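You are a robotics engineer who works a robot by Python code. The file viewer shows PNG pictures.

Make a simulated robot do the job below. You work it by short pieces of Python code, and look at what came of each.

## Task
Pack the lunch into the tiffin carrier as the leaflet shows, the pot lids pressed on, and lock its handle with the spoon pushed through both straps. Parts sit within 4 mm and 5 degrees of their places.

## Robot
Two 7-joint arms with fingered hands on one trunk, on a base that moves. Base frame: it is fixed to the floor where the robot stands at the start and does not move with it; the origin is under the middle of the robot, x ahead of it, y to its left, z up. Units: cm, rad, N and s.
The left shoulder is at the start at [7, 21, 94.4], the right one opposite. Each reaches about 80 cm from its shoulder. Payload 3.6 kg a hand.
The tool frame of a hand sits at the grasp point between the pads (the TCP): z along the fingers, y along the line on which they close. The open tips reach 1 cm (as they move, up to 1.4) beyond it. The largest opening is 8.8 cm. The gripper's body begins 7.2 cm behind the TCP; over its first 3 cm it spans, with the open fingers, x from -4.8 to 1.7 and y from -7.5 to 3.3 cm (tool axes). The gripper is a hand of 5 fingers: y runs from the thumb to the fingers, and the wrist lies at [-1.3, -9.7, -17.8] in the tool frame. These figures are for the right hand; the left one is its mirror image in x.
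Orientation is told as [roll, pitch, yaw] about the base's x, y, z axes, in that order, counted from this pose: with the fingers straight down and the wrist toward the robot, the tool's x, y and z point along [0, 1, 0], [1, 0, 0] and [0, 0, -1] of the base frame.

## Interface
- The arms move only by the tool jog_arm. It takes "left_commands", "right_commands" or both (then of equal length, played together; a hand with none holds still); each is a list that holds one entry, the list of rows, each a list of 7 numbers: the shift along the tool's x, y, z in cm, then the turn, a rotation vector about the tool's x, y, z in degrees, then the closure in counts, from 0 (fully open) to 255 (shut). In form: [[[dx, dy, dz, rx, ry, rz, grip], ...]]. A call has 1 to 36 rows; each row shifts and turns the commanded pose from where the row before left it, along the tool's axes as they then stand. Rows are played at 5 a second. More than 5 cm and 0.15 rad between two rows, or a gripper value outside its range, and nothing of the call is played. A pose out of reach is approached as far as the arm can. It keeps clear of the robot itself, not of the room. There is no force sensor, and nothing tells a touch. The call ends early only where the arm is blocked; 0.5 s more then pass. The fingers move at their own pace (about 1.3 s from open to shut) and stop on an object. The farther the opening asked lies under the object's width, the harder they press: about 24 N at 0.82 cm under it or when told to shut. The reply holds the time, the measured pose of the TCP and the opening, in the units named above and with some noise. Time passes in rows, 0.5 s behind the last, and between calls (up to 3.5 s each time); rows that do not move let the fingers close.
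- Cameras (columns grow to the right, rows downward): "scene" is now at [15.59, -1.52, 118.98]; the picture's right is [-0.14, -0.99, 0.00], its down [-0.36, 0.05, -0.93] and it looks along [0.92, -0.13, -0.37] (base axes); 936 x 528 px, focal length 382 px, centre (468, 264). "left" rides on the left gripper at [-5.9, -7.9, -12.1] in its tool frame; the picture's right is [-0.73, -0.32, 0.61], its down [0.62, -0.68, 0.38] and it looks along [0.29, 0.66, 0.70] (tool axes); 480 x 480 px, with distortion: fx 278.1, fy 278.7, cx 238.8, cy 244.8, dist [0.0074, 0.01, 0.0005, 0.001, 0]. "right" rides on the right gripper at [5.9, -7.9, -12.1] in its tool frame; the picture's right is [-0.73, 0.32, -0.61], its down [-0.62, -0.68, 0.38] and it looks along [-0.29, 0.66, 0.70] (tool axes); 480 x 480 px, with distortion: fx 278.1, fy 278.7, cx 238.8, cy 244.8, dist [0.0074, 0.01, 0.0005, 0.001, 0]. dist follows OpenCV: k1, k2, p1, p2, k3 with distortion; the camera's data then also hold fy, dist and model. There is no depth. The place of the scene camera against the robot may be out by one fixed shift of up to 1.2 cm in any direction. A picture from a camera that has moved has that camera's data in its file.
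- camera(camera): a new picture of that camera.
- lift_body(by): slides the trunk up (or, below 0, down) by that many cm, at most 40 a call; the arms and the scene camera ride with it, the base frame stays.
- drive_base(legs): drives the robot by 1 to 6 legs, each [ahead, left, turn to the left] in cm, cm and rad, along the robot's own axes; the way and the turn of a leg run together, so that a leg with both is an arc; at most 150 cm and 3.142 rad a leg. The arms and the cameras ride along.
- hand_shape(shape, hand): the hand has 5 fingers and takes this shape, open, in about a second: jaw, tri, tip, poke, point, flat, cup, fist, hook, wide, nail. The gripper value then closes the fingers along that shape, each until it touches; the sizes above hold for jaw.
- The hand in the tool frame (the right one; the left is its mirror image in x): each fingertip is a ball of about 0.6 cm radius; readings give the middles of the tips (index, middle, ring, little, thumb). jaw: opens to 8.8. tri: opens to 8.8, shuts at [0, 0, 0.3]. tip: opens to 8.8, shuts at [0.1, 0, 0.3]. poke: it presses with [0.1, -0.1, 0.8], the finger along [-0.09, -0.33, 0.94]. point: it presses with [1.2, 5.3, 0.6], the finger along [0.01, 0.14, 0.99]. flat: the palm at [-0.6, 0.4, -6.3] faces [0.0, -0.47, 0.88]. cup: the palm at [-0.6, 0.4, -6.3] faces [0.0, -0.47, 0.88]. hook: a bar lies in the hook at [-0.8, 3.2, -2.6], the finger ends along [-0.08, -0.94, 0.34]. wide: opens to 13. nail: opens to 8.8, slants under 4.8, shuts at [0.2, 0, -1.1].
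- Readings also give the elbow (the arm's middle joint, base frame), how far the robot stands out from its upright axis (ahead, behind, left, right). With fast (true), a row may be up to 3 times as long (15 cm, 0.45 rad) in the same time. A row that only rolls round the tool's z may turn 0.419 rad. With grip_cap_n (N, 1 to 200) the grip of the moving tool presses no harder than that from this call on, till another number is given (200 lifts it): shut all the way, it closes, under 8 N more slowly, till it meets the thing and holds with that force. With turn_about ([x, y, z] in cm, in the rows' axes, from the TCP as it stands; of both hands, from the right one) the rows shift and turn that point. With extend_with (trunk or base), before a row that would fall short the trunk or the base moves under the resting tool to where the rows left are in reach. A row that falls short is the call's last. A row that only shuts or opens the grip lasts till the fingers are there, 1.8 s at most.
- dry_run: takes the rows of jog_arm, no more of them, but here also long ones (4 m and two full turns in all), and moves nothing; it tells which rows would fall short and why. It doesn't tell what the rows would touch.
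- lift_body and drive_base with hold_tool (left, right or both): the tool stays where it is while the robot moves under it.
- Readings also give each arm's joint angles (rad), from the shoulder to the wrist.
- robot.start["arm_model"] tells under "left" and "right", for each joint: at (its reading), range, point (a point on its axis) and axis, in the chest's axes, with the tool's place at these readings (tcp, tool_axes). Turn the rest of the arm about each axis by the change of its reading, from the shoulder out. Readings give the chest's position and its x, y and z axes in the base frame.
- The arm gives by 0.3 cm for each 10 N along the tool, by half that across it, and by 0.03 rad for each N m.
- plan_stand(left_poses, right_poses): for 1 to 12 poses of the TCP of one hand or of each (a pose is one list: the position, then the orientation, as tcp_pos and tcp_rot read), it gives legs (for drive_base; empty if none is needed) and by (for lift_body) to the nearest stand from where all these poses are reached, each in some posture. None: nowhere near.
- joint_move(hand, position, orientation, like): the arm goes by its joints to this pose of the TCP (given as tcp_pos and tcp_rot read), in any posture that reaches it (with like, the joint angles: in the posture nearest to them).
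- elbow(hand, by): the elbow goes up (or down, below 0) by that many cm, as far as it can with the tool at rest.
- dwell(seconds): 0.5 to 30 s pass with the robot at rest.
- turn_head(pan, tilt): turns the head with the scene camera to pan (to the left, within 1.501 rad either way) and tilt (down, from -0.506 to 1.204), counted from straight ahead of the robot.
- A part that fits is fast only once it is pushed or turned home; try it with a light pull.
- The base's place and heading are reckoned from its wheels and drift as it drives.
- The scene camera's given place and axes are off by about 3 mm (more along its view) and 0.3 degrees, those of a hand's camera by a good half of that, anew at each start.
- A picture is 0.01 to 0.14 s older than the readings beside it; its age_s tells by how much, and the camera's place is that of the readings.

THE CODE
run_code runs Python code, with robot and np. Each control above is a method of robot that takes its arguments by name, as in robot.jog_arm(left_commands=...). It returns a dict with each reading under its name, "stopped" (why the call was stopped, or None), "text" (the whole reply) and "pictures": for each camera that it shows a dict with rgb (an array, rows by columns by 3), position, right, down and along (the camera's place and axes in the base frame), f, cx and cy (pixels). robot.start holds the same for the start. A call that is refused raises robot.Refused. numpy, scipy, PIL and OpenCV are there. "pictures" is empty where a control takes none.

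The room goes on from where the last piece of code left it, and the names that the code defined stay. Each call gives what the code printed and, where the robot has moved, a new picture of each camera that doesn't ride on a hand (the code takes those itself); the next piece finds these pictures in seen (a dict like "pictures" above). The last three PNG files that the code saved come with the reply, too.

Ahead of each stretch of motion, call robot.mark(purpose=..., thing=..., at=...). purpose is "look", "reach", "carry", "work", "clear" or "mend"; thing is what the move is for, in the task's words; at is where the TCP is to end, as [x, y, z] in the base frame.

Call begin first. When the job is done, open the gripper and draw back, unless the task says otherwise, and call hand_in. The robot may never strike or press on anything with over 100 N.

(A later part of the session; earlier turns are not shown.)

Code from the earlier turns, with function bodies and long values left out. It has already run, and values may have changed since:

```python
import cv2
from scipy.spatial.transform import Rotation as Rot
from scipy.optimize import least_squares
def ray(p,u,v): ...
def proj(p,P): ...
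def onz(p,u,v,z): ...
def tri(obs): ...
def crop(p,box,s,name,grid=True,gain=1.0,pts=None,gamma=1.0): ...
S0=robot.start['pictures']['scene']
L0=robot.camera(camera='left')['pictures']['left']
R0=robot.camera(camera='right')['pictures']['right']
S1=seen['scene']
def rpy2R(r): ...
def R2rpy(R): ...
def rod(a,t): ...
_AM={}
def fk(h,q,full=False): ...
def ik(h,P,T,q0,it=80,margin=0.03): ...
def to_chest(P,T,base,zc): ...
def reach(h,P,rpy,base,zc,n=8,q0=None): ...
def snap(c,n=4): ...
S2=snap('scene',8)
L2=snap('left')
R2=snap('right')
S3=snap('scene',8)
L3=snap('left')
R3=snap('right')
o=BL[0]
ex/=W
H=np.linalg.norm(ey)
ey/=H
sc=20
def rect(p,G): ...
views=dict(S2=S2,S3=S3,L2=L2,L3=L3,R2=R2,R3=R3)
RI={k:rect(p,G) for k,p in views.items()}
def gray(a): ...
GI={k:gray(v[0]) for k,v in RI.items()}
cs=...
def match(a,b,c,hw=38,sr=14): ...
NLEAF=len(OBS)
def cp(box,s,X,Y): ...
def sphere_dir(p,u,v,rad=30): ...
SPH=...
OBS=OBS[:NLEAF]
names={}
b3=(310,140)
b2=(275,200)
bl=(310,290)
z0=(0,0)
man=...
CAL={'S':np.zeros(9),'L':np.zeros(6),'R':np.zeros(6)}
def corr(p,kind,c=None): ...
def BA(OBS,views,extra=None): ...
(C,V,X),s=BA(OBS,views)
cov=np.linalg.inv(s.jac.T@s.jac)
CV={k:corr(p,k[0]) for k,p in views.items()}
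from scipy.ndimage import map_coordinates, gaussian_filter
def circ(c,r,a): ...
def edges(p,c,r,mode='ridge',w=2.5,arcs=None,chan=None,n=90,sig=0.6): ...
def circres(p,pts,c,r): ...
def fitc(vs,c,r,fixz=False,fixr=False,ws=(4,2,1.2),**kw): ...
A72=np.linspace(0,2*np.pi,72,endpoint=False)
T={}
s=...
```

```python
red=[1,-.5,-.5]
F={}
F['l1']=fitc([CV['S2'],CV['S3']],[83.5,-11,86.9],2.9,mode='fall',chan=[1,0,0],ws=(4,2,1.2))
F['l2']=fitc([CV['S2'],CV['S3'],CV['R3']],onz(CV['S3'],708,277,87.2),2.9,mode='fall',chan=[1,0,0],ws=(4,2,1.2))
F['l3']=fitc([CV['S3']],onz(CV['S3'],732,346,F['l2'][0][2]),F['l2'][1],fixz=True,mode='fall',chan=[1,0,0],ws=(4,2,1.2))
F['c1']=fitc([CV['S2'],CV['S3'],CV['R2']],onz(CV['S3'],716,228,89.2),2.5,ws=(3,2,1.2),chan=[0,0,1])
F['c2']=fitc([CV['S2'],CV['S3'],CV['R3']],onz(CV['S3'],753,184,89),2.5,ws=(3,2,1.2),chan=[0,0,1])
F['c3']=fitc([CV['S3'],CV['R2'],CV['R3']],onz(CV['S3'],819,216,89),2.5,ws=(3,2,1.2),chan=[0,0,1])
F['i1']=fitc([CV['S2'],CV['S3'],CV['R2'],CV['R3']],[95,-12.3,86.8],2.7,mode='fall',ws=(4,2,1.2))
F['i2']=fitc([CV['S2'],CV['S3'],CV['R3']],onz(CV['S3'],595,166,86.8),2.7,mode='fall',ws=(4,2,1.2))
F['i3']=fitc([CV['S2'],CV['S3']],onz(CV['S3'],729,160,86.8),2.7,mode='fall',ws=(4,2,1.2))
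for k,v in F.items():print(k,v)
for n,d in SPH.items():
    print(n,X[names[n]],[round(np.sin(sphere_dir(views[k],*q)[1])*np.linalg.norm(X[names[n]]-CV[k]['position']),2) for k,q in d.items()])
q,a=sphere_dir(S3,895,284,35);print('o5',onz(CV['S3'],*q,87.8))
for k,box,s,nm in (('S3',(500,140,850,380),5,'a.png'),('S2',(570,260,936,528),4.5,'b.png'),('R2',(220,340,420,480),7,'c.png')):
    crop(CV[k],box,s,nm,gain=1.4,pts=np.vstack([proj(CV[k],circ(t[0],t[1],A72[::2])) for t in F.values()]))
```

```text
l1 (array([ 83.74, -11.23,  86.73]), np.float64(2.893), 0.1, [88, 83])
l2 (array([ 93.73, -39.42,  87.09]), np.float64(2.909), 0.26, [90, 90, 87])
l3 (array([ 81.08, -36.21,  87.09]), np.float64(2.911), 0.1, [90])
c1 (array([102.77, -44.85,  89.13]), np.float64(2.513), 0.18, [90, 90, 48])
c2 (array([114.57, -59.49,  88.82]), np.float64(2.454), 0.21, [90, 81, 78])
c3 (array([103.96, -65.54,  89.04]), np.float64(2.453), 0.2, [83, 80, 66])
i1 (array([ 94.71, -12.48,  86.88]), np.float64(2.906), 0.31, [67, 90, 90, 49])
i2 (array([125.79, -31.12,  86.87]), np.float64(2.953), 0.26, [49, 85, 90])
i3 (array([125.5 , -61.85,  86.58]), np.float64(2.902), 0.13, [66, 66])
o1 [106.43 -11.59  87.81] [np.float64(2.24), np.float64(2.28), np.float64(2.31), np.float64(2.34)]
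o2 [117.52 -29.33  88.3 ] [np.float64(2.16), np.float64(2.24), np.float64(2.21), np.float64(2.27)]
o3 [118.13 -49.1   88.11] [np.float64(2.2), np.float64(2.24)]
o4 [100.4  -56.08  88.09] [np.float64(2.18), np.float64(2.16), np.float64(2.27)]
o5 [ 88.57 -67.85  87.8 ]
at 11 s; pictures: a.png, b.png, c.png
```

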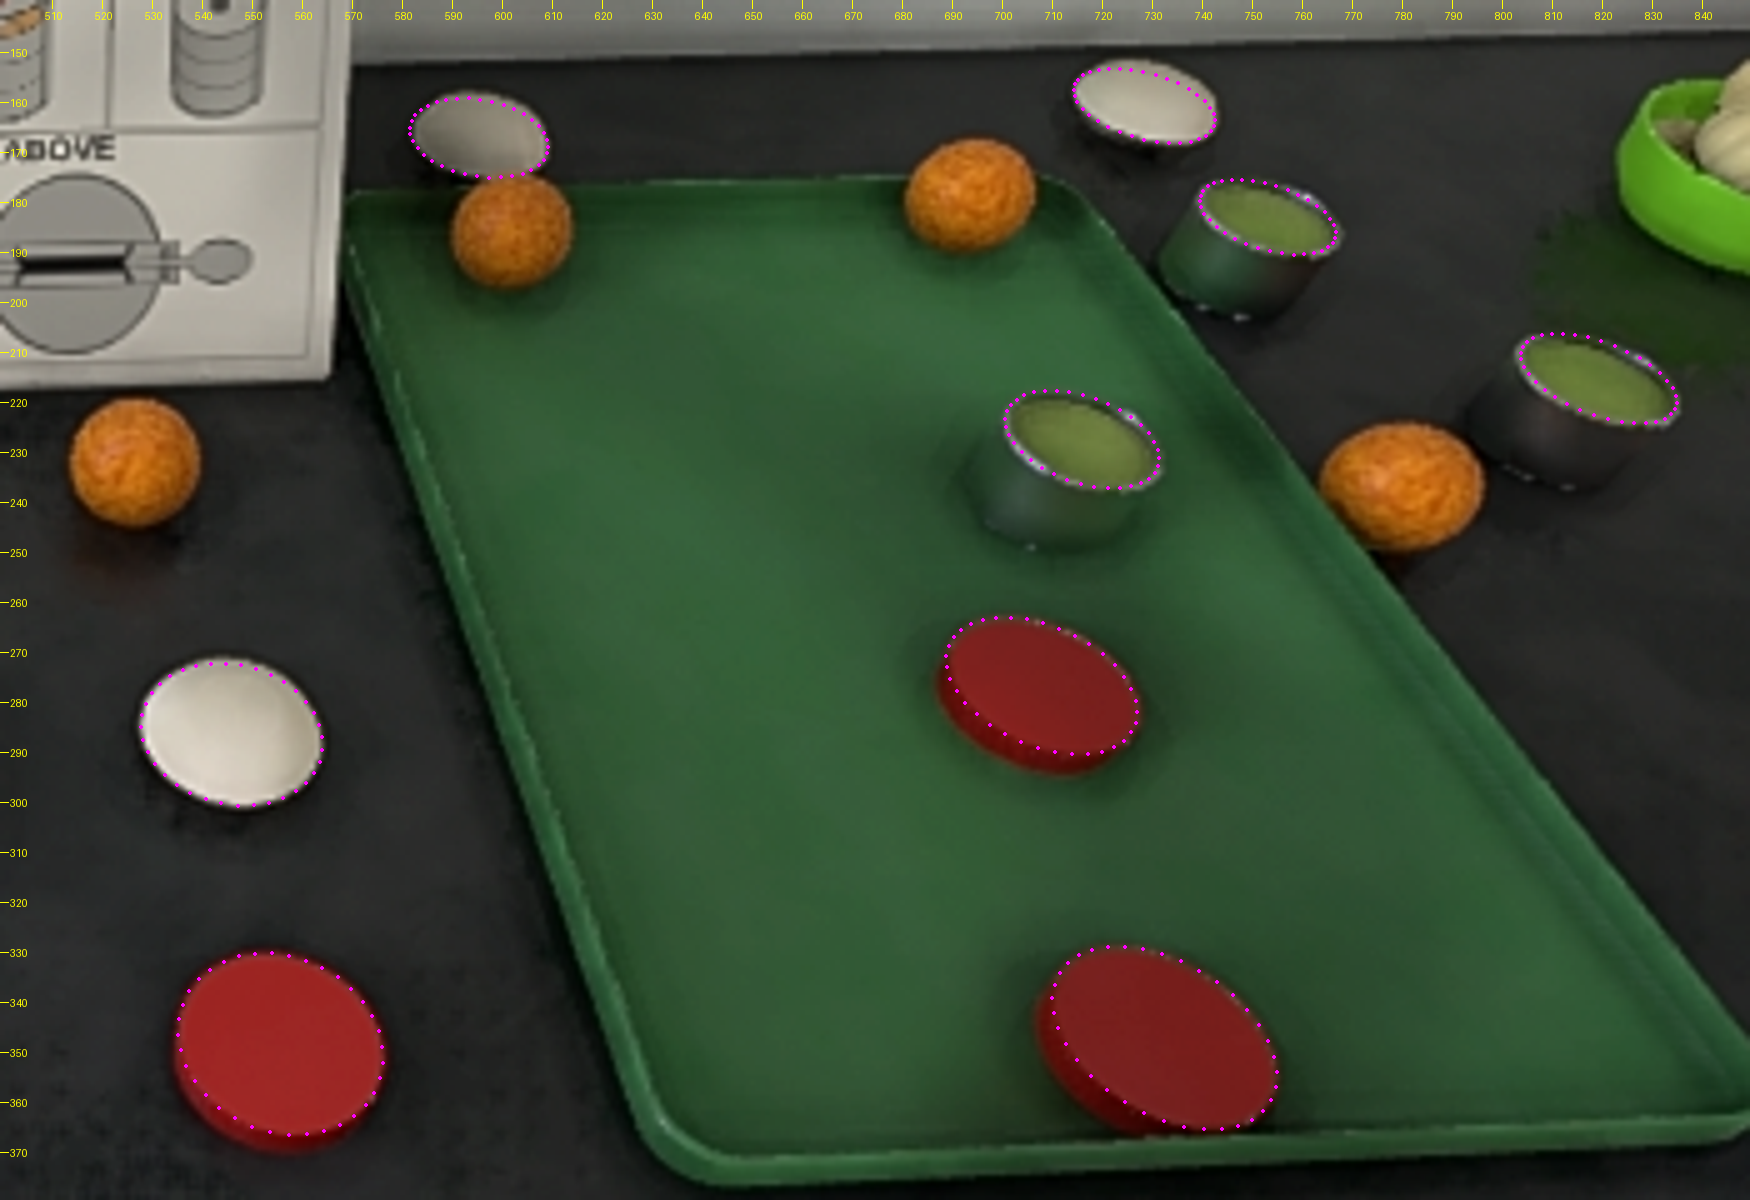

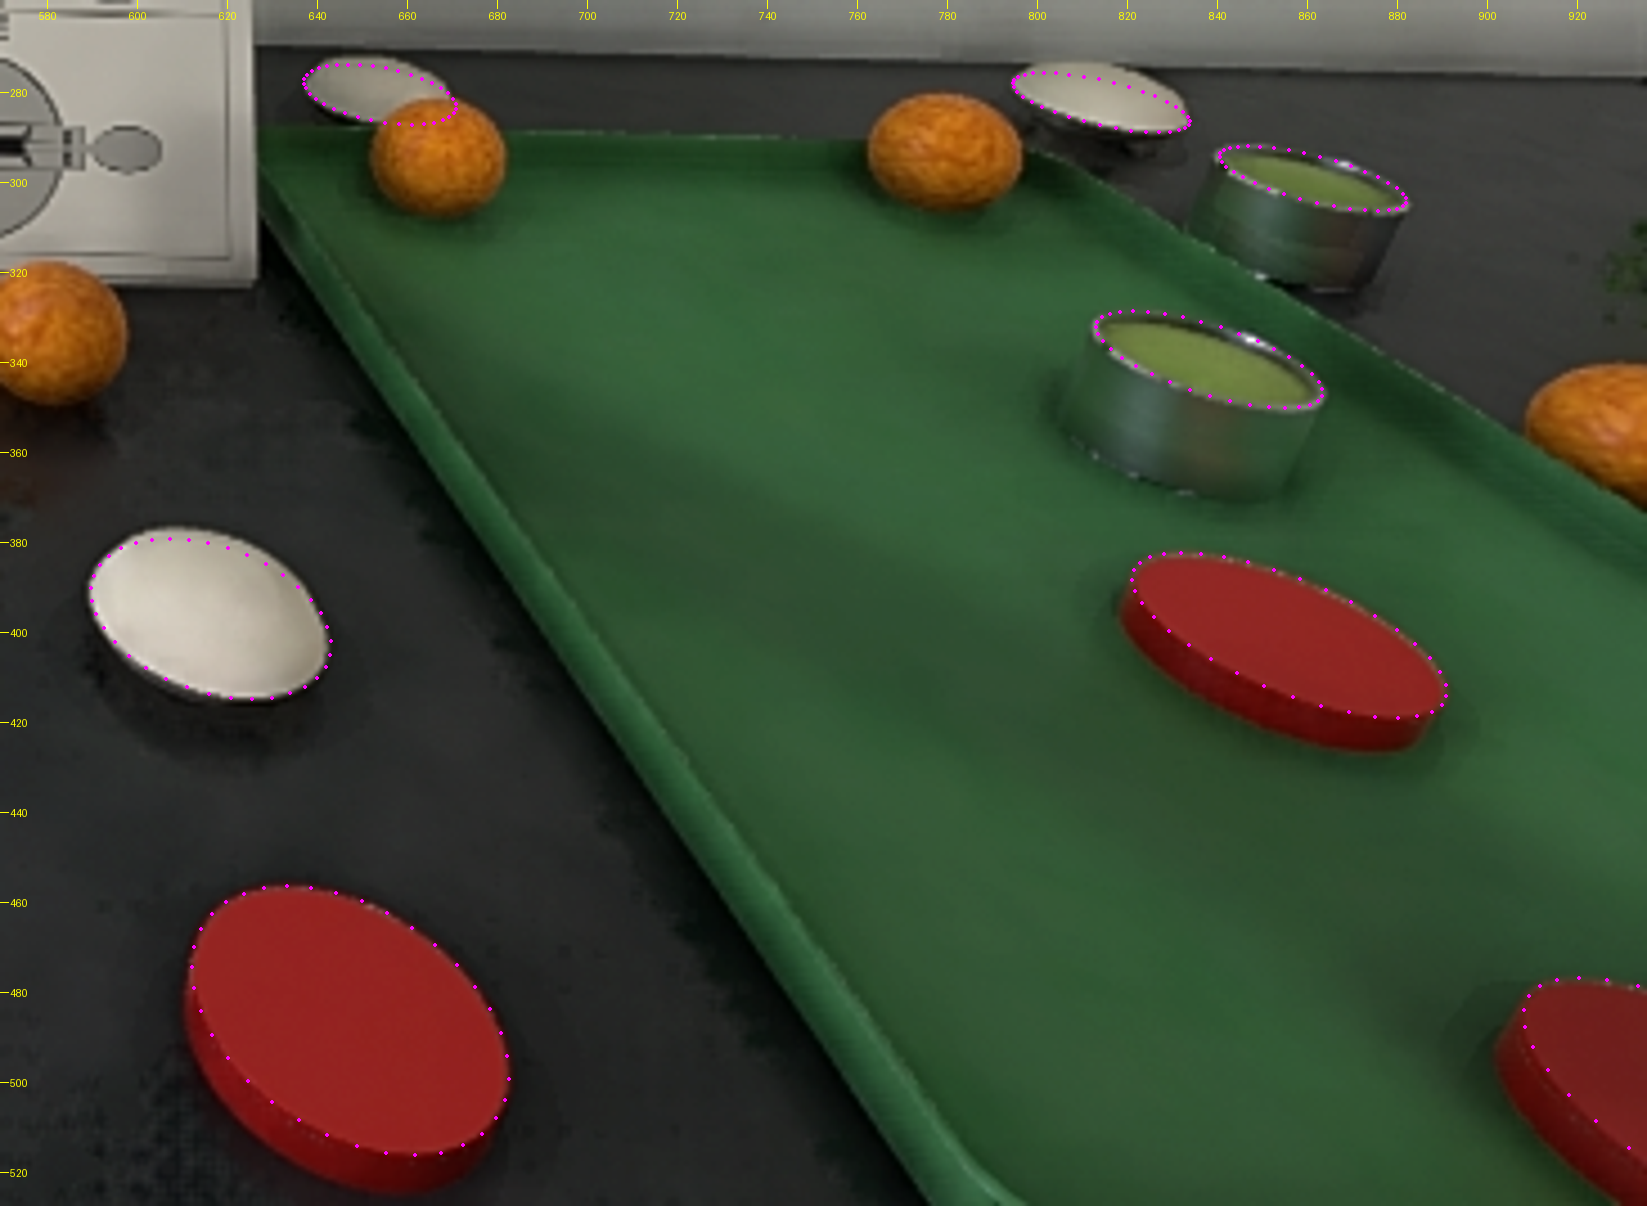

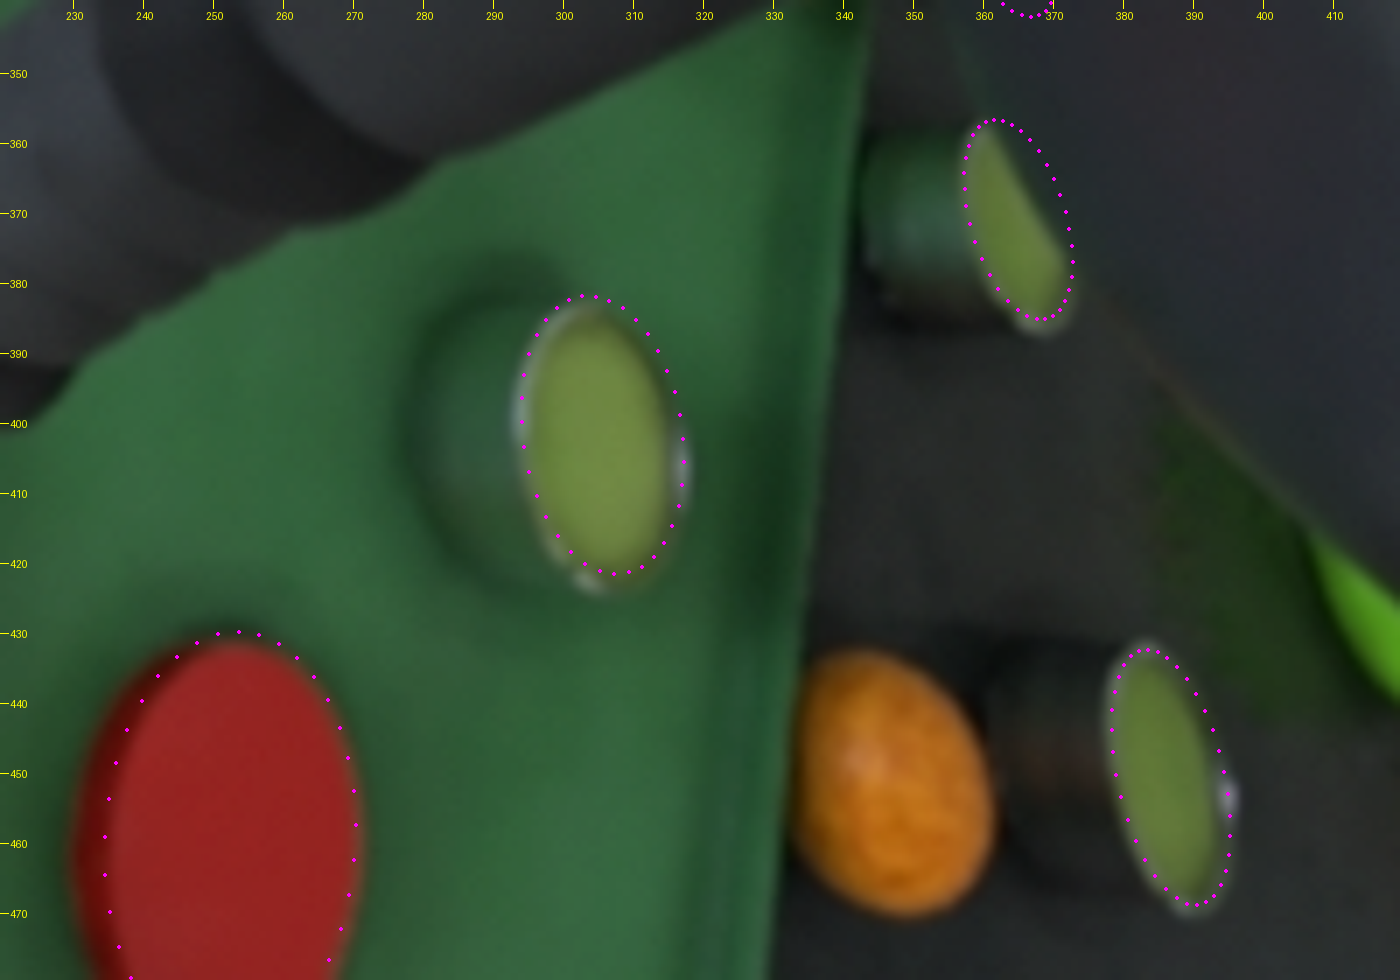

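```python
def ps(**k):
    try:
        r=robot.plan_stand(**k);return r['text']
    except robot.Refused as e: return 'refused '+str(e)
print(ps(right_poses=[[125.5,-61.85,87,0,0,-0.6]]))
print(ps(right_poses=[[125.5,-61.85,87,0,-0.6,-0.6]]))
print(ps(right_poses=[[125.8,-31.1,87,0,0,-0.1]]))
print(ps(right_poses=[[114.6,-59.5,87.5,0,0,-0.6]]))
print(ps(right_poses=[[104,-65.5,87.5,0,0,-0.6]]))
print(ps(left_poses=[[112,44,90,0,0,0.3]]))
print(ps(right_poses=[[129,-10,87,0,0,0]]))
print(ps(right_poses=[[135,-10,97,0,0,0]]))
for n,(u,v) in dict(wall1=(600,151.5),wall2=(800,146.7),wall3=(200,162)).items():print(n,onz(CV['S3'],u,v,85.7))
for n,(u,v) in dict(e1=(300,405),e2=(500,397),e3=(800,386)).items():print(n,onz(CV['S3'],u,v,85.7))
print(tri([(CV['S3'],445.5,493),(corr(S1,'S'),345,181)]),tri([(CV['S3'],441,469.5),(corr(S1,'S'),313,115)]),tri([(CV['S3'],498,490),(corr(S1,'S'),391,173)]))
print('stool',tri([(CV['S3'],578,525),(corr(S1,'S'),541,111)]))
```

```text
legs: None
by: None
legs: None
by: None
legs: [[7.5, 0.0, 0.0], [0.0, 0.0, 0.524]]
by: -10.0
legs: None
by: None
legs: [[7.5, 0.0, 0.0], [0.0, 0.0, 0.262]]
by: -10.0
legs: [[7.5, 0.0, 0.0]]
by: 0.0
legs: [[7.5, 0.0, 0.0], [0.0, 0.0, 1.047]]
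by: -10.0
legs: [[7.5, 0.0, 0.0], [0.0, 0.0, 1.047]]
by: 0.0
wall1 [133.28 -35.08  85.7 ]
wall2 [130.35 -83.26  85.7 ]
wall3 [138.49  56.34  85.7 ]
e1 [79.61 24.   85.7 ]
e2 [77.88 -2.3  85.7 ]
e3 [ 75.05 -43.21  85.7 ]
(array([77.74,  7.3 , 30.19]), [0.0, 0.0]) (array([77.73,  7.28, 52.55]), [0.03, 0.03]) (array([77.17, -5.  , 29.03]), [0.47, 0.47])
stool (array([ 62.14, -25.15,  55.93]), [9.63, 9.63])
at 11 s; pictures: scene
```

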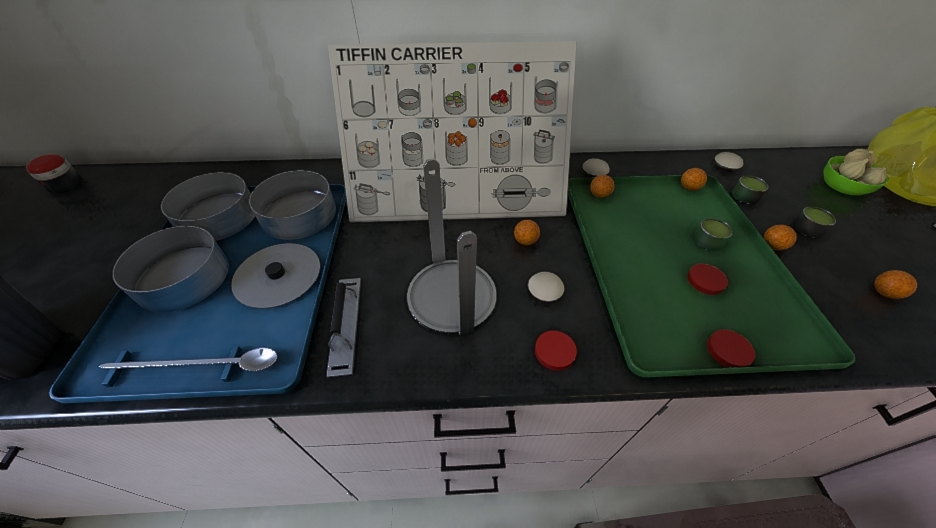

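```python
cS0=corr(S0,'S');cS1=corr(S1,'S');cR0=corr(R0,'R');cL0=corr(L0,'L')
pts=[X[names['o1']],X[names['o2']],X[names['o3']],X[names['o4']],X[names['holeF']],X[names['holeN']],X[names['knob']],F['l1'][0],F['l2'][0],X[names['hNL']],X[names['hNR']]]
uv=[sphere_dir(S0,454.5,245.7,14)[0],sphere_dir(S0,512,229,14)[0],sphere_dir(S0,577.5,226,14)[0],sphere_dir(S0,633,245,14)[0],cp((315,130),8,544,417),cp((315,130),8,658,518),cp((70,190),6,1180,415),cp((340,160),4,505,510),cp((340,160),4,964,404),cp((70,190),6,1346,670),cp((70,190),6,1462,665)]
def f(x): return (proj(cS0,np.array(pts)@rod([0,0,1],x[2]).T+[x[0],x[1],0])-uv).ravel()
s=least_squares(f,[0,0,0.]);print('now->start',s.x*[1,1,57.3],np.round(s.fun,1))
dr=s.x
def s2n(P): return rod([0,0,1],dr[2]).T@(np.array(P)-[dr[0],dr[1],0])
# stool rail: intersect planes through rail's outer edges
def plane(p,a,b):
    o,d1=ray(p,*a);_,d2=ray(p,*b);n=np.cross(d1,d2);return n/np.linalg.norm(n),o
crop(R0,(0,320,200,480),7,'a.png',gain=1.3)
for z in (0,5,10,15,20):
    print(z,[s2n(onz(cS1,*q,z)) for q in (cp((440,60),4,208,686),cp((440,60),4,374,1070),cp((440,60),4,220,653),cp((440,60),4,394,1040))])
print('foot',s2n(onz(cS1,*cp((440,60),4,178,724),0)),s2n(onz(cS1,*cp((440,60),4,153,672),0)))
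print('cab',s2n(tri([(cS0,256,417),(cL0,295,273),(cS1,153,97)])[0]),s2n(tri([(cS0,556,399),(cS1,486,32)])[0]))
print(tri([(CV['S3'],303,446),(cS1,153,97)]),tri([(CV['S3'],638,430),(cS1,486,32)]),tri([(CV['S3'],358,500),(cS1,278,234)]),tri([(CV['S3'],580,488),(cS1,480,184)]))
```

```text
now->start [-0.41 -0.01  0.22] [ 0.2 -0.   0.2 -0.3  0.6 -0.1  0.1 -0.7  0.5  0.1  0.3 -0.3 -0.6  0.2  0.  -0.3  0.  -0.7 -0.8  0.8 -0.2 -1. ]
0 [array([ 66.43, -30.81,   0.  ]), array([ 31.97, -30.45,   0.  ]), array([ 69.01, -32.91,   0.  ]), array([ 33.55, -32.8 ,   0.  ])]
5 [array([ 63.98, -29.52,   5.  ]), array([ 31.06, -29.18,   5.  ]), array([ 66.44, -31.53,   5.  ]), array([ 32.57, -31.43,   5.  ])]
10 [array([ 61.52, -28.23,  10.  ]), array([ 30.15, -27.91,  10.  ]), array([ 63.87, -30.15,  10.  ]), array([ 31.59, -30.05,  10.  ])]
15 [array([ 59.07, -26.95,  15.  ]), array([ 29.24, -26.64,  15.  ]), array([ 61.31, -28.77,  15.  ]), array([ 30.61, -28.67,  15.  ])]
20 [array([ 56.62, -25.66,  20.  ]), array([ 28.33, -25.37,  20.  ]), array([ 58.74, -27.38,  20.  ]), array([ 29.63, -27.3 ,  20.  ])]
foot [ 63.98 -27.19   0.  ] [ 69.24 -26.99   0.  ]
cab [82.09 31.62 61.41] [ 79.74 -30.89  60.09]
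(array([82.37, 32.05, 60.83]), [0.14, 0.14]) (array([ 78.6 , -30.44,  60.75]), [0.03, 0.03]) (array([82.47, 32.87,  9.45]), [0.07, 0.07]) (array([ 78.63, -30.9 ,   9.69]), [0.04, 0.04])
at 11 s; pictures: a.png
```

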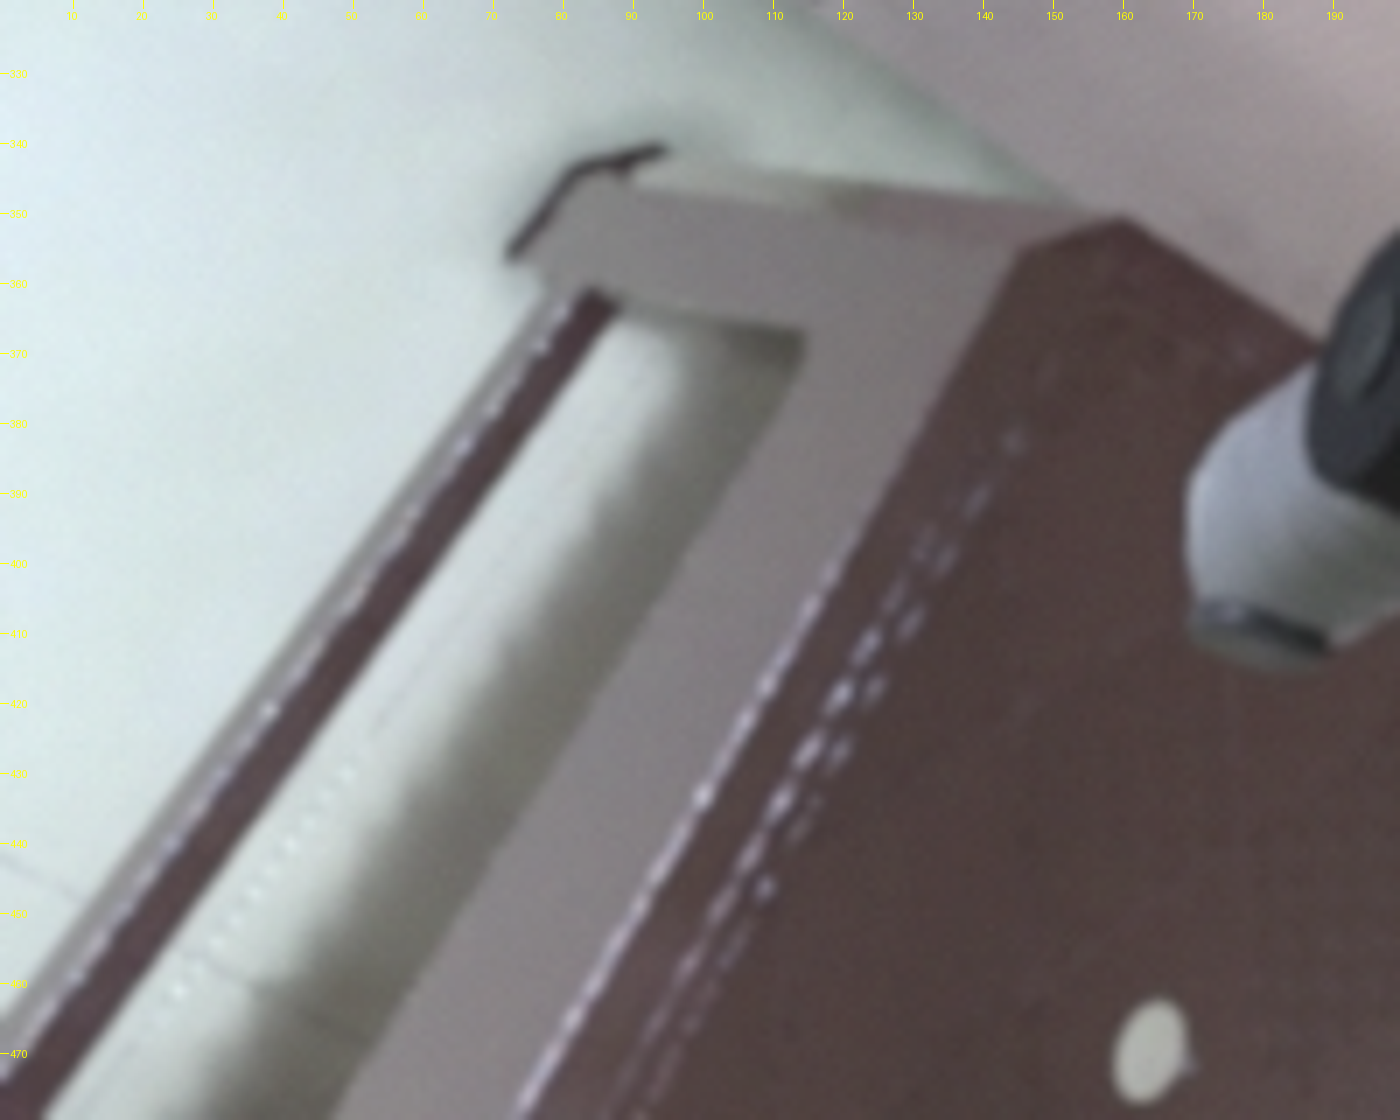

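```python
def tool2w(P,R,q): return np.array(q,float)@R.T+P
PR=np.array([96.61,-17.04,108.24]);RR=rpy2R([0.001,-0.001,-0.013])
key=[[0.55,4.89,0.19],[-0.94,4.95,0.33],[-2.25,4.99,0.05],[-3.55,4.85,-1.55],[0,-5,0.1],[0,0,0],[-1.26,-9.7,-17.8],[-1.26,-6.37,-13.4],[5.9,-7.9,-12.1]]
crop(CV['S2'],(630,0,936,250),5,'a.png',gain=1.7,pts=proj(CV['S2'],tool2w(PR,RR,key)))
PL=np.array([95.22,27.25,113.78]);RL=rpy2R([0.001,0,-0.01])
crop(CV['S2'],(40,0,290,190),5,'b.png',gain=1.7,pts=proj(CV['S2'],tool2w(PL,RL,np.array(key)*[-1,1,1])))
crop(cS0,(550,0,800,250),5,'c.png',gain=1.7,pts=proj(cS0,tool2w(np.array([52.43,-21.55,108.16]),rpy2R([0,0.001,0]),key)))
```

```text
at 11 s; pictures: a.png, b.png, c.png
```

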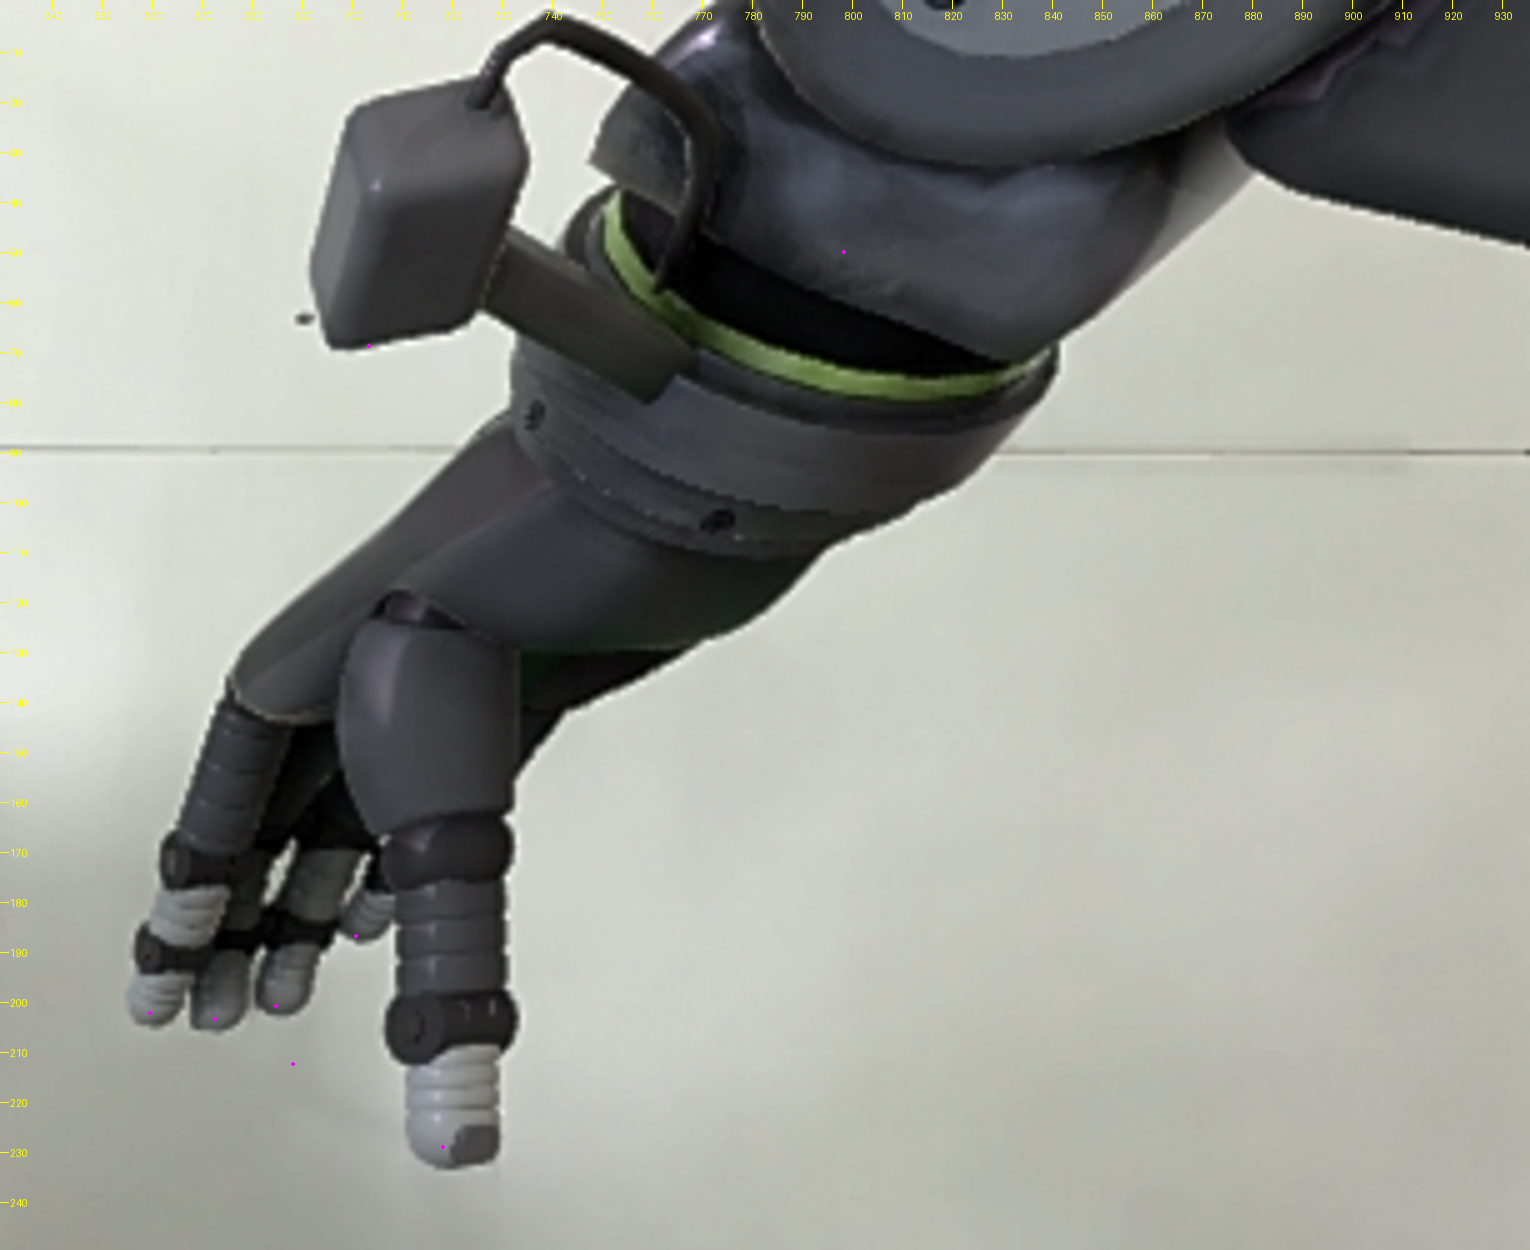

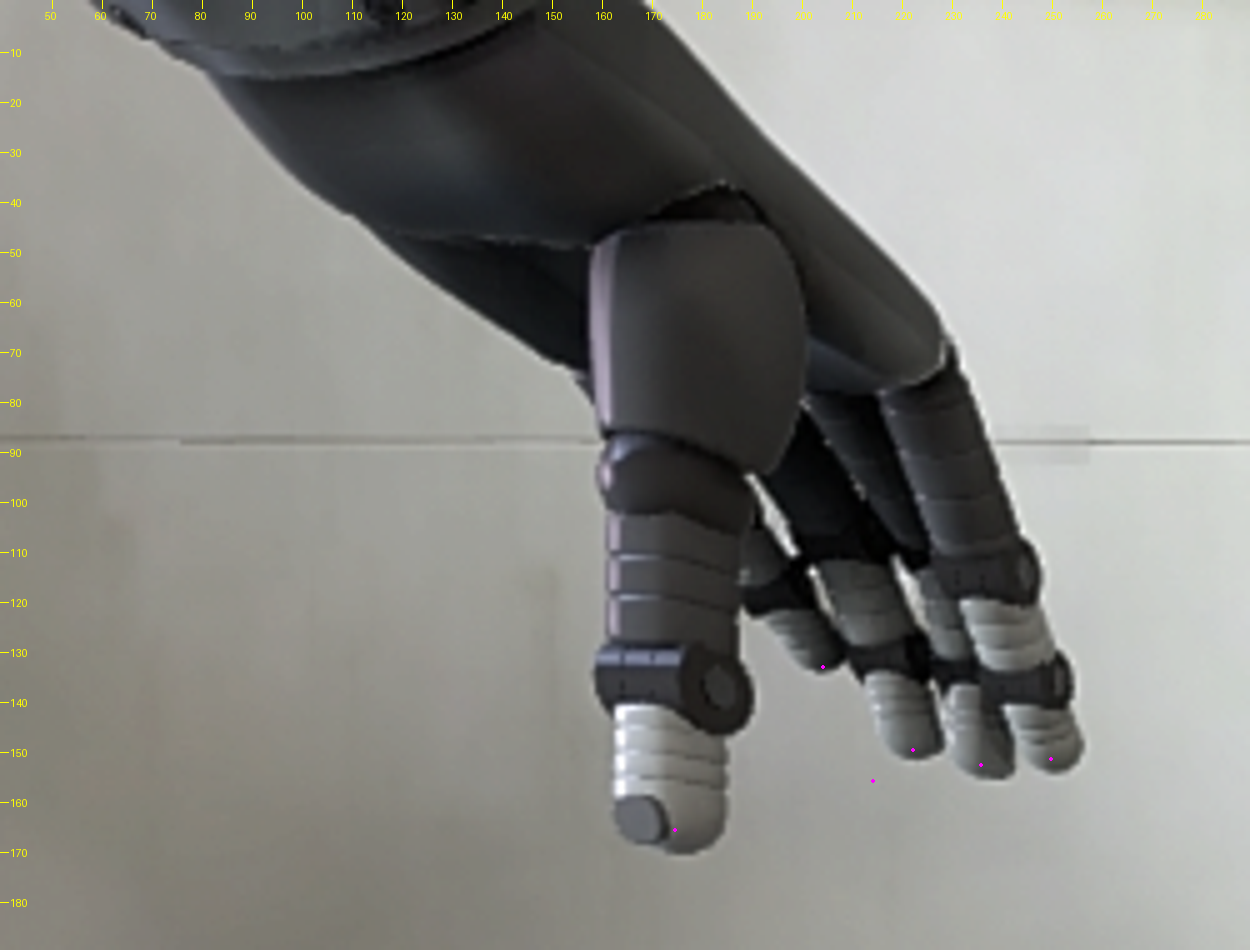

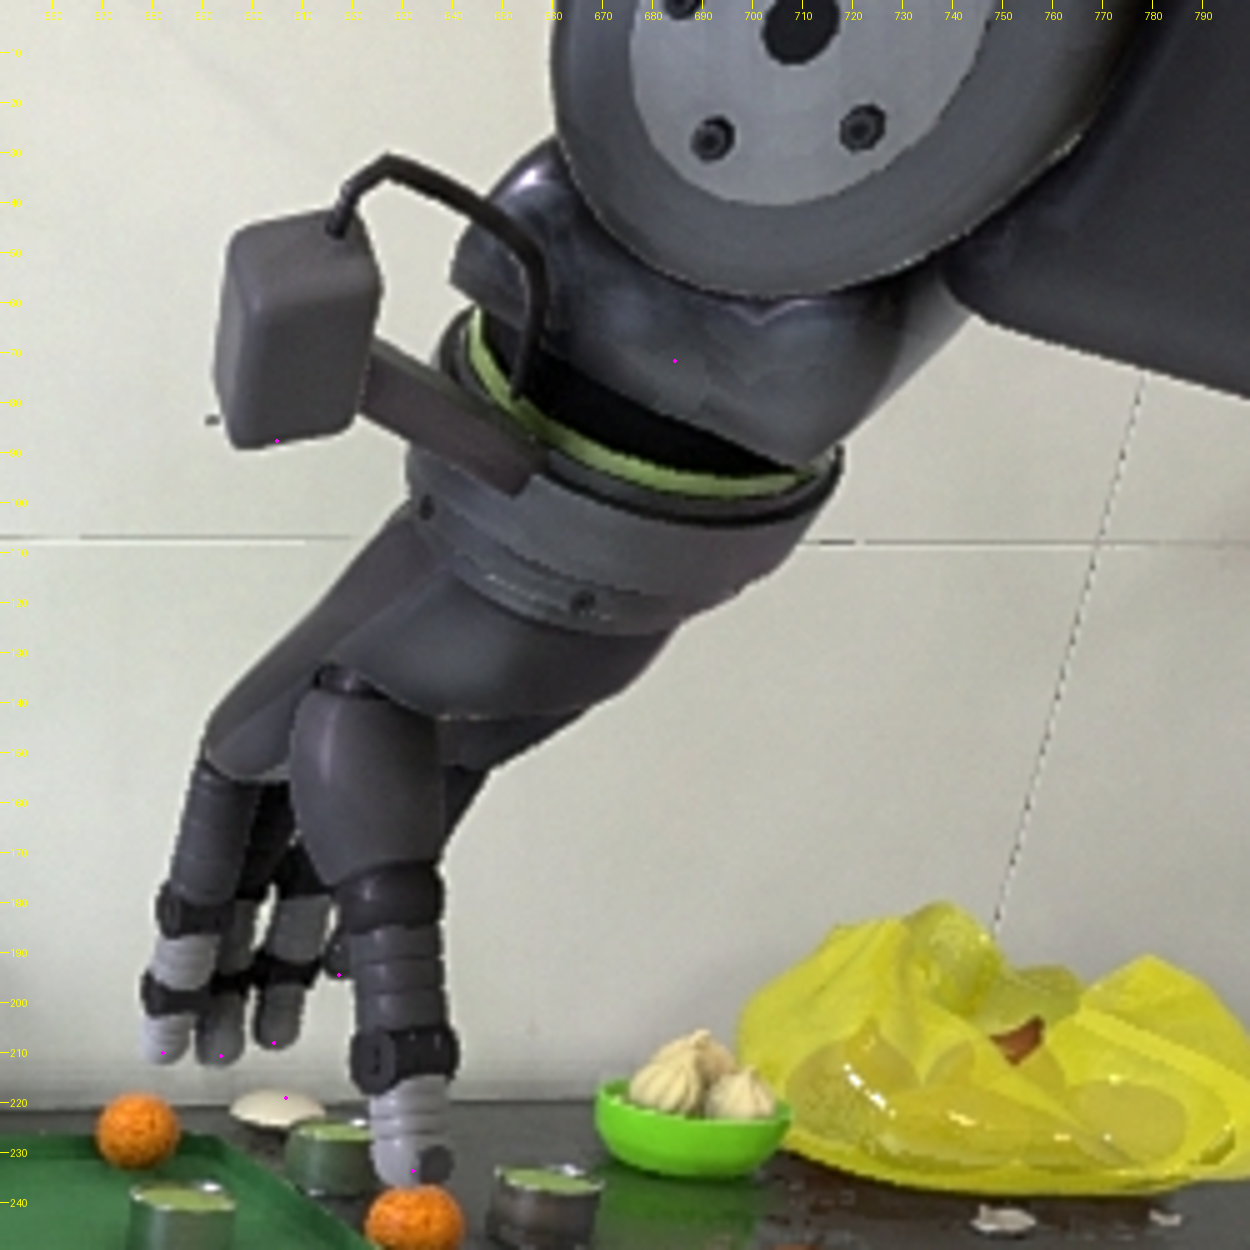

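```python
def sph_outline(p,c,r,n=24):
    d=c-p['position'];d/=np.linalg.norm(d);a=np.cross(d,[0.1,0.2,1]);a/=np.linalg.norm(a);b=np.cross(d,a)
    t=np.linspace(0,2*np.pi,n,endpoint=False);return proj(p,c+r*(np.outer(np.cos(t),a)+np.outer(np.sin(t),b)))
tipsR=np.array([[0.55,4.89,0.19],[-0.94,4.95,0.33],[-2.25,4.99,0.05],[-3.55,4.85,-1.55],[-0.01,-4.99,0.09]])
tipsL=np.array([[-0.47,4.88,0.22],[0.97,5.05,0.33],[2.32,5.01,0.02],[3.59,4.79,-1.71],[0.02,-5.1,0.16]])
crop(CV['R2'],(150,190,330,430),5,'a.png',gain=1.5,pts=np.vstack([sph_outline(CV['R2'],c,.6) for c in tool2w(PR,RR,tipsR)]))
crop(CV['L2'],(150,190,330,430),5,'b.png',gain=1.5,pts=np.vstack([sph_outline(CV['L2'],c,.6) for c in tool2w(PL,RL,tipsL)]))
for p,P,R in ((R2,PR,RR),(L2,PL,RL),(R3,np.array([96.79,-17.12,130.19]),rpy2R([0,.001,-.01])),(L3,np.array([95.38,27.23,135.59]),rpy2R([0.001,.002,-.01])),(R0,np.array([52.43,-21.55,108.16]),rpy2R([0,.001,0])),(L0,np.array([50.68,22.75,113.64]),rpy2R([-.002,.001,.001]))):
    print(R.T@(p['position']-P),np.round(1000*R.T@p['along']),np.round(1000*R.T@p['right']))
```

```text
[  5.67  -8.02 -12.22] [-289.  657.  697.] [-724.  326. -608.]
[ -6.    -8.08 -12.08] [290. 657. 696.] [-726. -323.  607.]
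[  5.76  -7.8  -11.96] [-290.  657.  696.] [-727.  322. -606.]
[ -5.95  -8.05 -12.13] [290. 656. 697.] [-726. -324.  607.]
[  5.63  -7.85 -12.09] [-290.  656.  696.] [-726.  323. -607.]
[ -6.04  -7.9  -12.07] [290. 657. 696.] [-725. -324.  608.]
at 11 s; pictures: a.png, b.png
```

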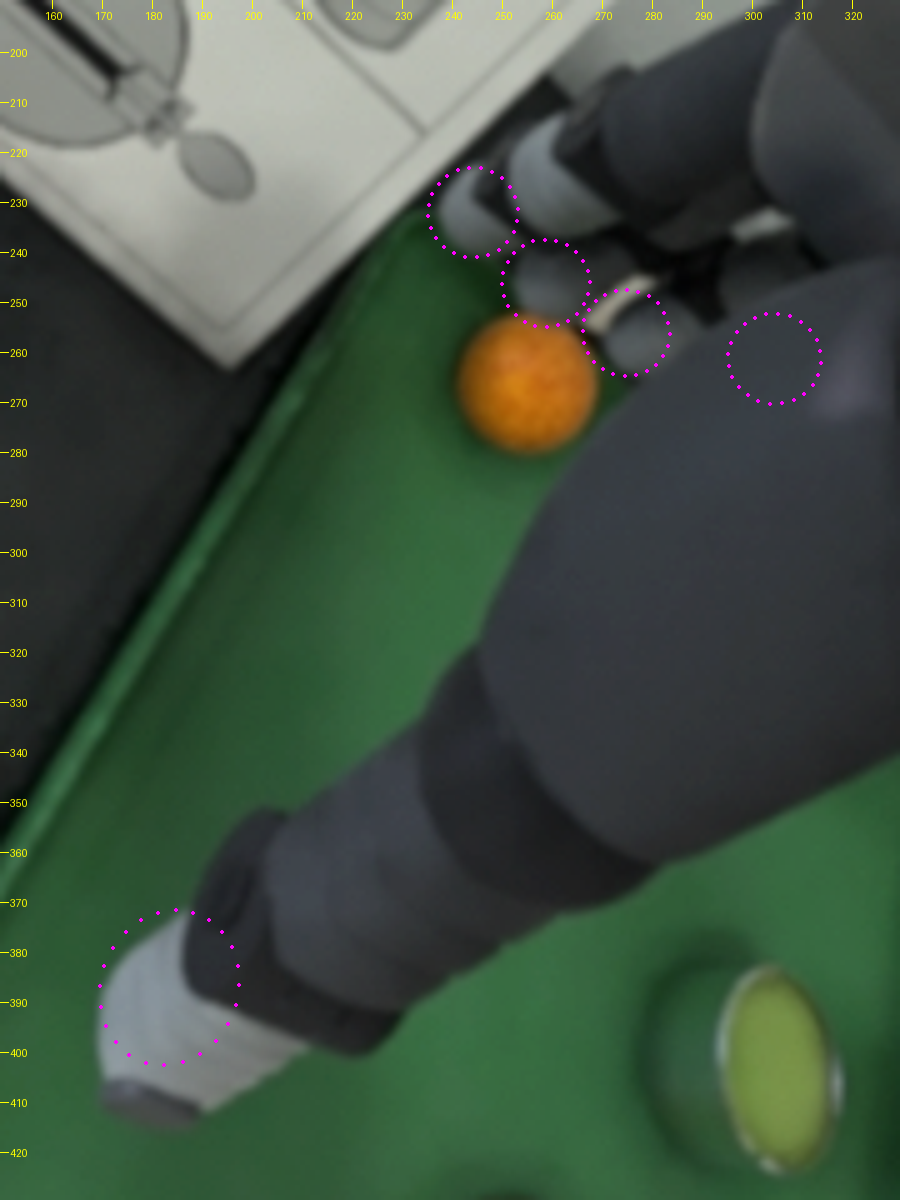

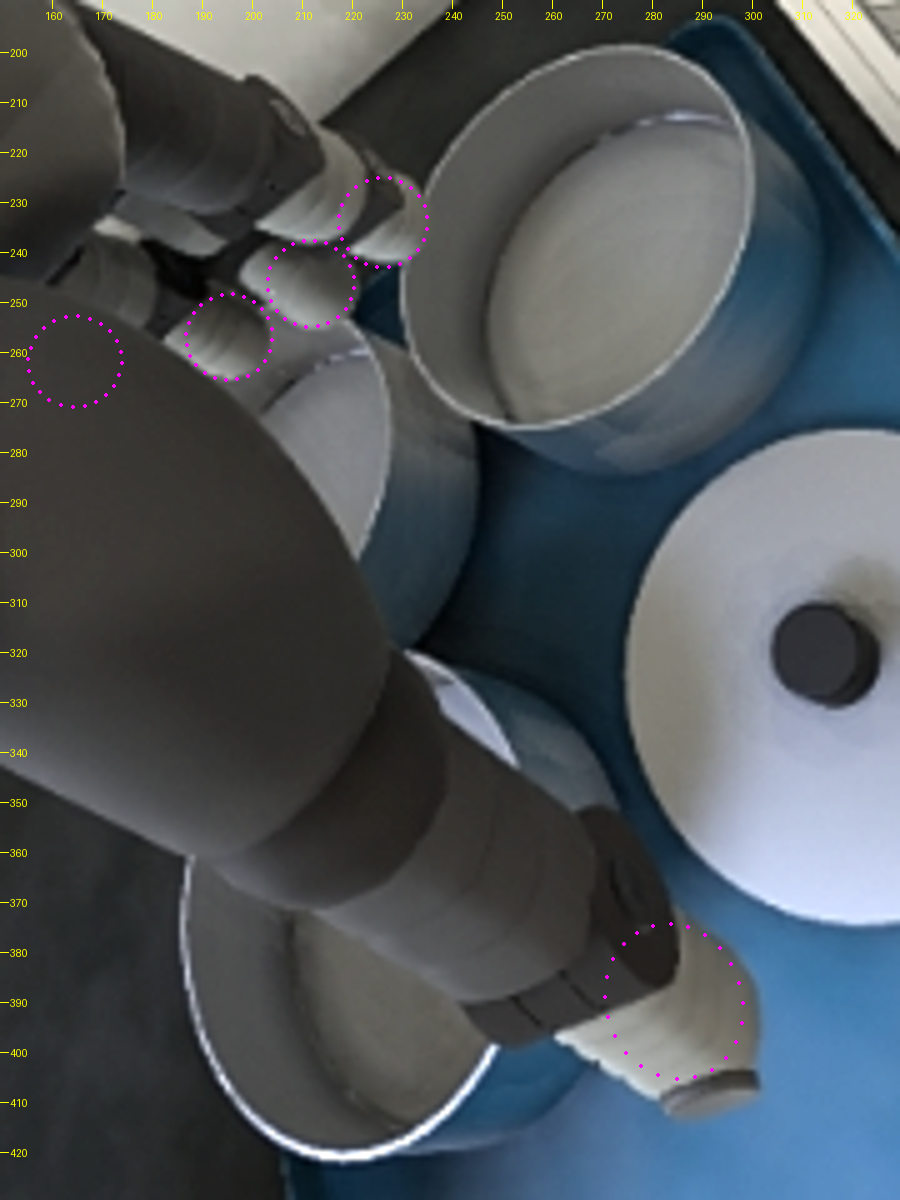

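```python
D=np.radians
Cf=np.array([95.24,2.8]);UA=D(12.9)
def dirv(a): return np.array([np.cos(a),np.sin(a)])
def ori(yaw,roll=0,pitch=0):
    # yaw (deg), then lean about the tool's y (roll, deg) and about the tool's x (pitch, deg; + tips the fingers ahead)
    return rpy2R([0,0,D(yaw)])@rod([0,1,0],D(roll))@rod([1,0,0],-D(pitch))
qR=np.array([2.583,0.721,-2.002,1.499,1.859,-1.414,0.698]);qL=np.array([-0.312,2.56,0.834,1.351,2.154,-1.367,0.517])
qLm=np.array([2.58,0.72,2.0,1.5,-1.86,-1.41,-0.7])
print(fk('left',qLm),fk('right',qR))
print(ori(0,20)[:,2],ori(0,0,20)[:,2])
def marg(h,q): return np.min(np.r_[q-_AM[h]['rng'][:,0],_AM[h]['rng'][:,1]-q])
def test(h,P,R,base,zc,n=6):
    q,e=reach(h,P,R,base,zc,n=n,q0=qR if h=='right' else qLm)
    return 'ok' if e<0.05 else '%.1f'%e
tests=[('left',[*(Cf+6.87*dirv(D(115))),90],ori(-65)),('left',[*(Cf+6.87*dirv(D(115))),113],ori(-65)),('left',[111.9,43.9,90],ori(19)),
 ('right',[96,-0.7,88.5],ori(35)),('right',[96,-0.7,100],ori(35)),('right',[91.8,3.9,88.5],ori(85)),('right',[97.9,5.3,88.5],ori(120,-15)),('right',[95,3,110],ori(100)),
 ('right',[114.6,-59.5,87.5],ori(-40)),('right',[104,-65.5,87.5],ori(-50)),('right',[88.6,-67.9,88],ori(-60)),('right',[125.8,-31.1,87],ori(-15)),('right',[83.7,-11.2,86.5],ori(60)),('right',[81,-36.2,86.5],ori(-90)),('right',[81,-36.2,86.5],ori(90)),
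 ('right',[125.5,-61.9,87],ori(5,45)),('right',[125.5,-61.9,87],ori(-90,-45))]
for hd in (0,0.2,0.4,0.6):
  for zc in (104,116):
    print(hd,zc,[test(h,P,R,(51,1.8,hd),zc) for h,P,R in tests])
```

```text
(array([37.02, 56.3 , -9.92]), array([[-0.53,  0.75,  0.39],
       [ 0.13,  0.53, -0.84],
       [-0.84, -0.39, -0.38]])) (array([ 51.98, -21.63,  14.2 ]), array([[ 0.,  1.,  0.],
       [ 1., -0.,  0.],
       [ 0.,  0., -1.]]))
[ 0.    0.34 -0.94] [ 0.34  0.   -0.94]
0 104 ['ok', 'ok', 'ok', 'ok', 'ok', 'ok', 'ok', 'ok', 'ok', 'ok', 'ok', 'ok', '1.9', '1.2', 'ok', '17.0', '19.6']
0 116 ['ok', 'ok', 'ok', 'ok', 'ok', 'ok', 'ok', 'ok', '0.6', 'ok', 'ok', '0.2', 'ok', 'ok', 'ok', '18.9', '19.8']
0.2 104 ['0.7', 'ok', 'ok', 'ok', 'ok', 'ok', 'ok', 'ok', 'ok', 'ok', 'ok', 'ok', '4.6', '3.4', 'ok', '16.4', '16.4']
0.2 116 ['ok', '19.5', 'ok', 'ok', 'ok', 'ok', 'ok', 'ok', 'ok', 'ok', 'ok', 'ok', '2.3', '1.3', 'ok', '16.5', '19.3']
0.4 104 ['3.6', '9.4', 'ok', '0.1', 'ok', 'ok', 'ok', 'ok', 'ok', 'ok', 'ok', 'ok', '6.6', '4.6', 'ok', '14.4', '15.4']
0.4 116 ['ok', 'ok', 'ok', 'ok', '0.2', 'ok', 'ok', 'ok', 'ok', 'ok', 'ok', 'ok', '4.1', '2.5', 'ok', '16.8', '16.6']
0.6 104 ['ok', 'ok', '0.5', '2.8', 'ok', '0.2', 'ok', 'ok', 'ok', 'ok', 'ok', 'ok', '7.5', '5.6', 'ok', '14.7', '14.3']
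0.6 116 ['ok', '12.4', '1.0', '1.6', '2.9', 'ok', 'ok', 'ok', 'ok', 'ok', 'ok', 'ok', '4.6', '2.4', 'ok', '15.9', '16.8']
at 11 s; pictures: none, as the robot has not moved
```

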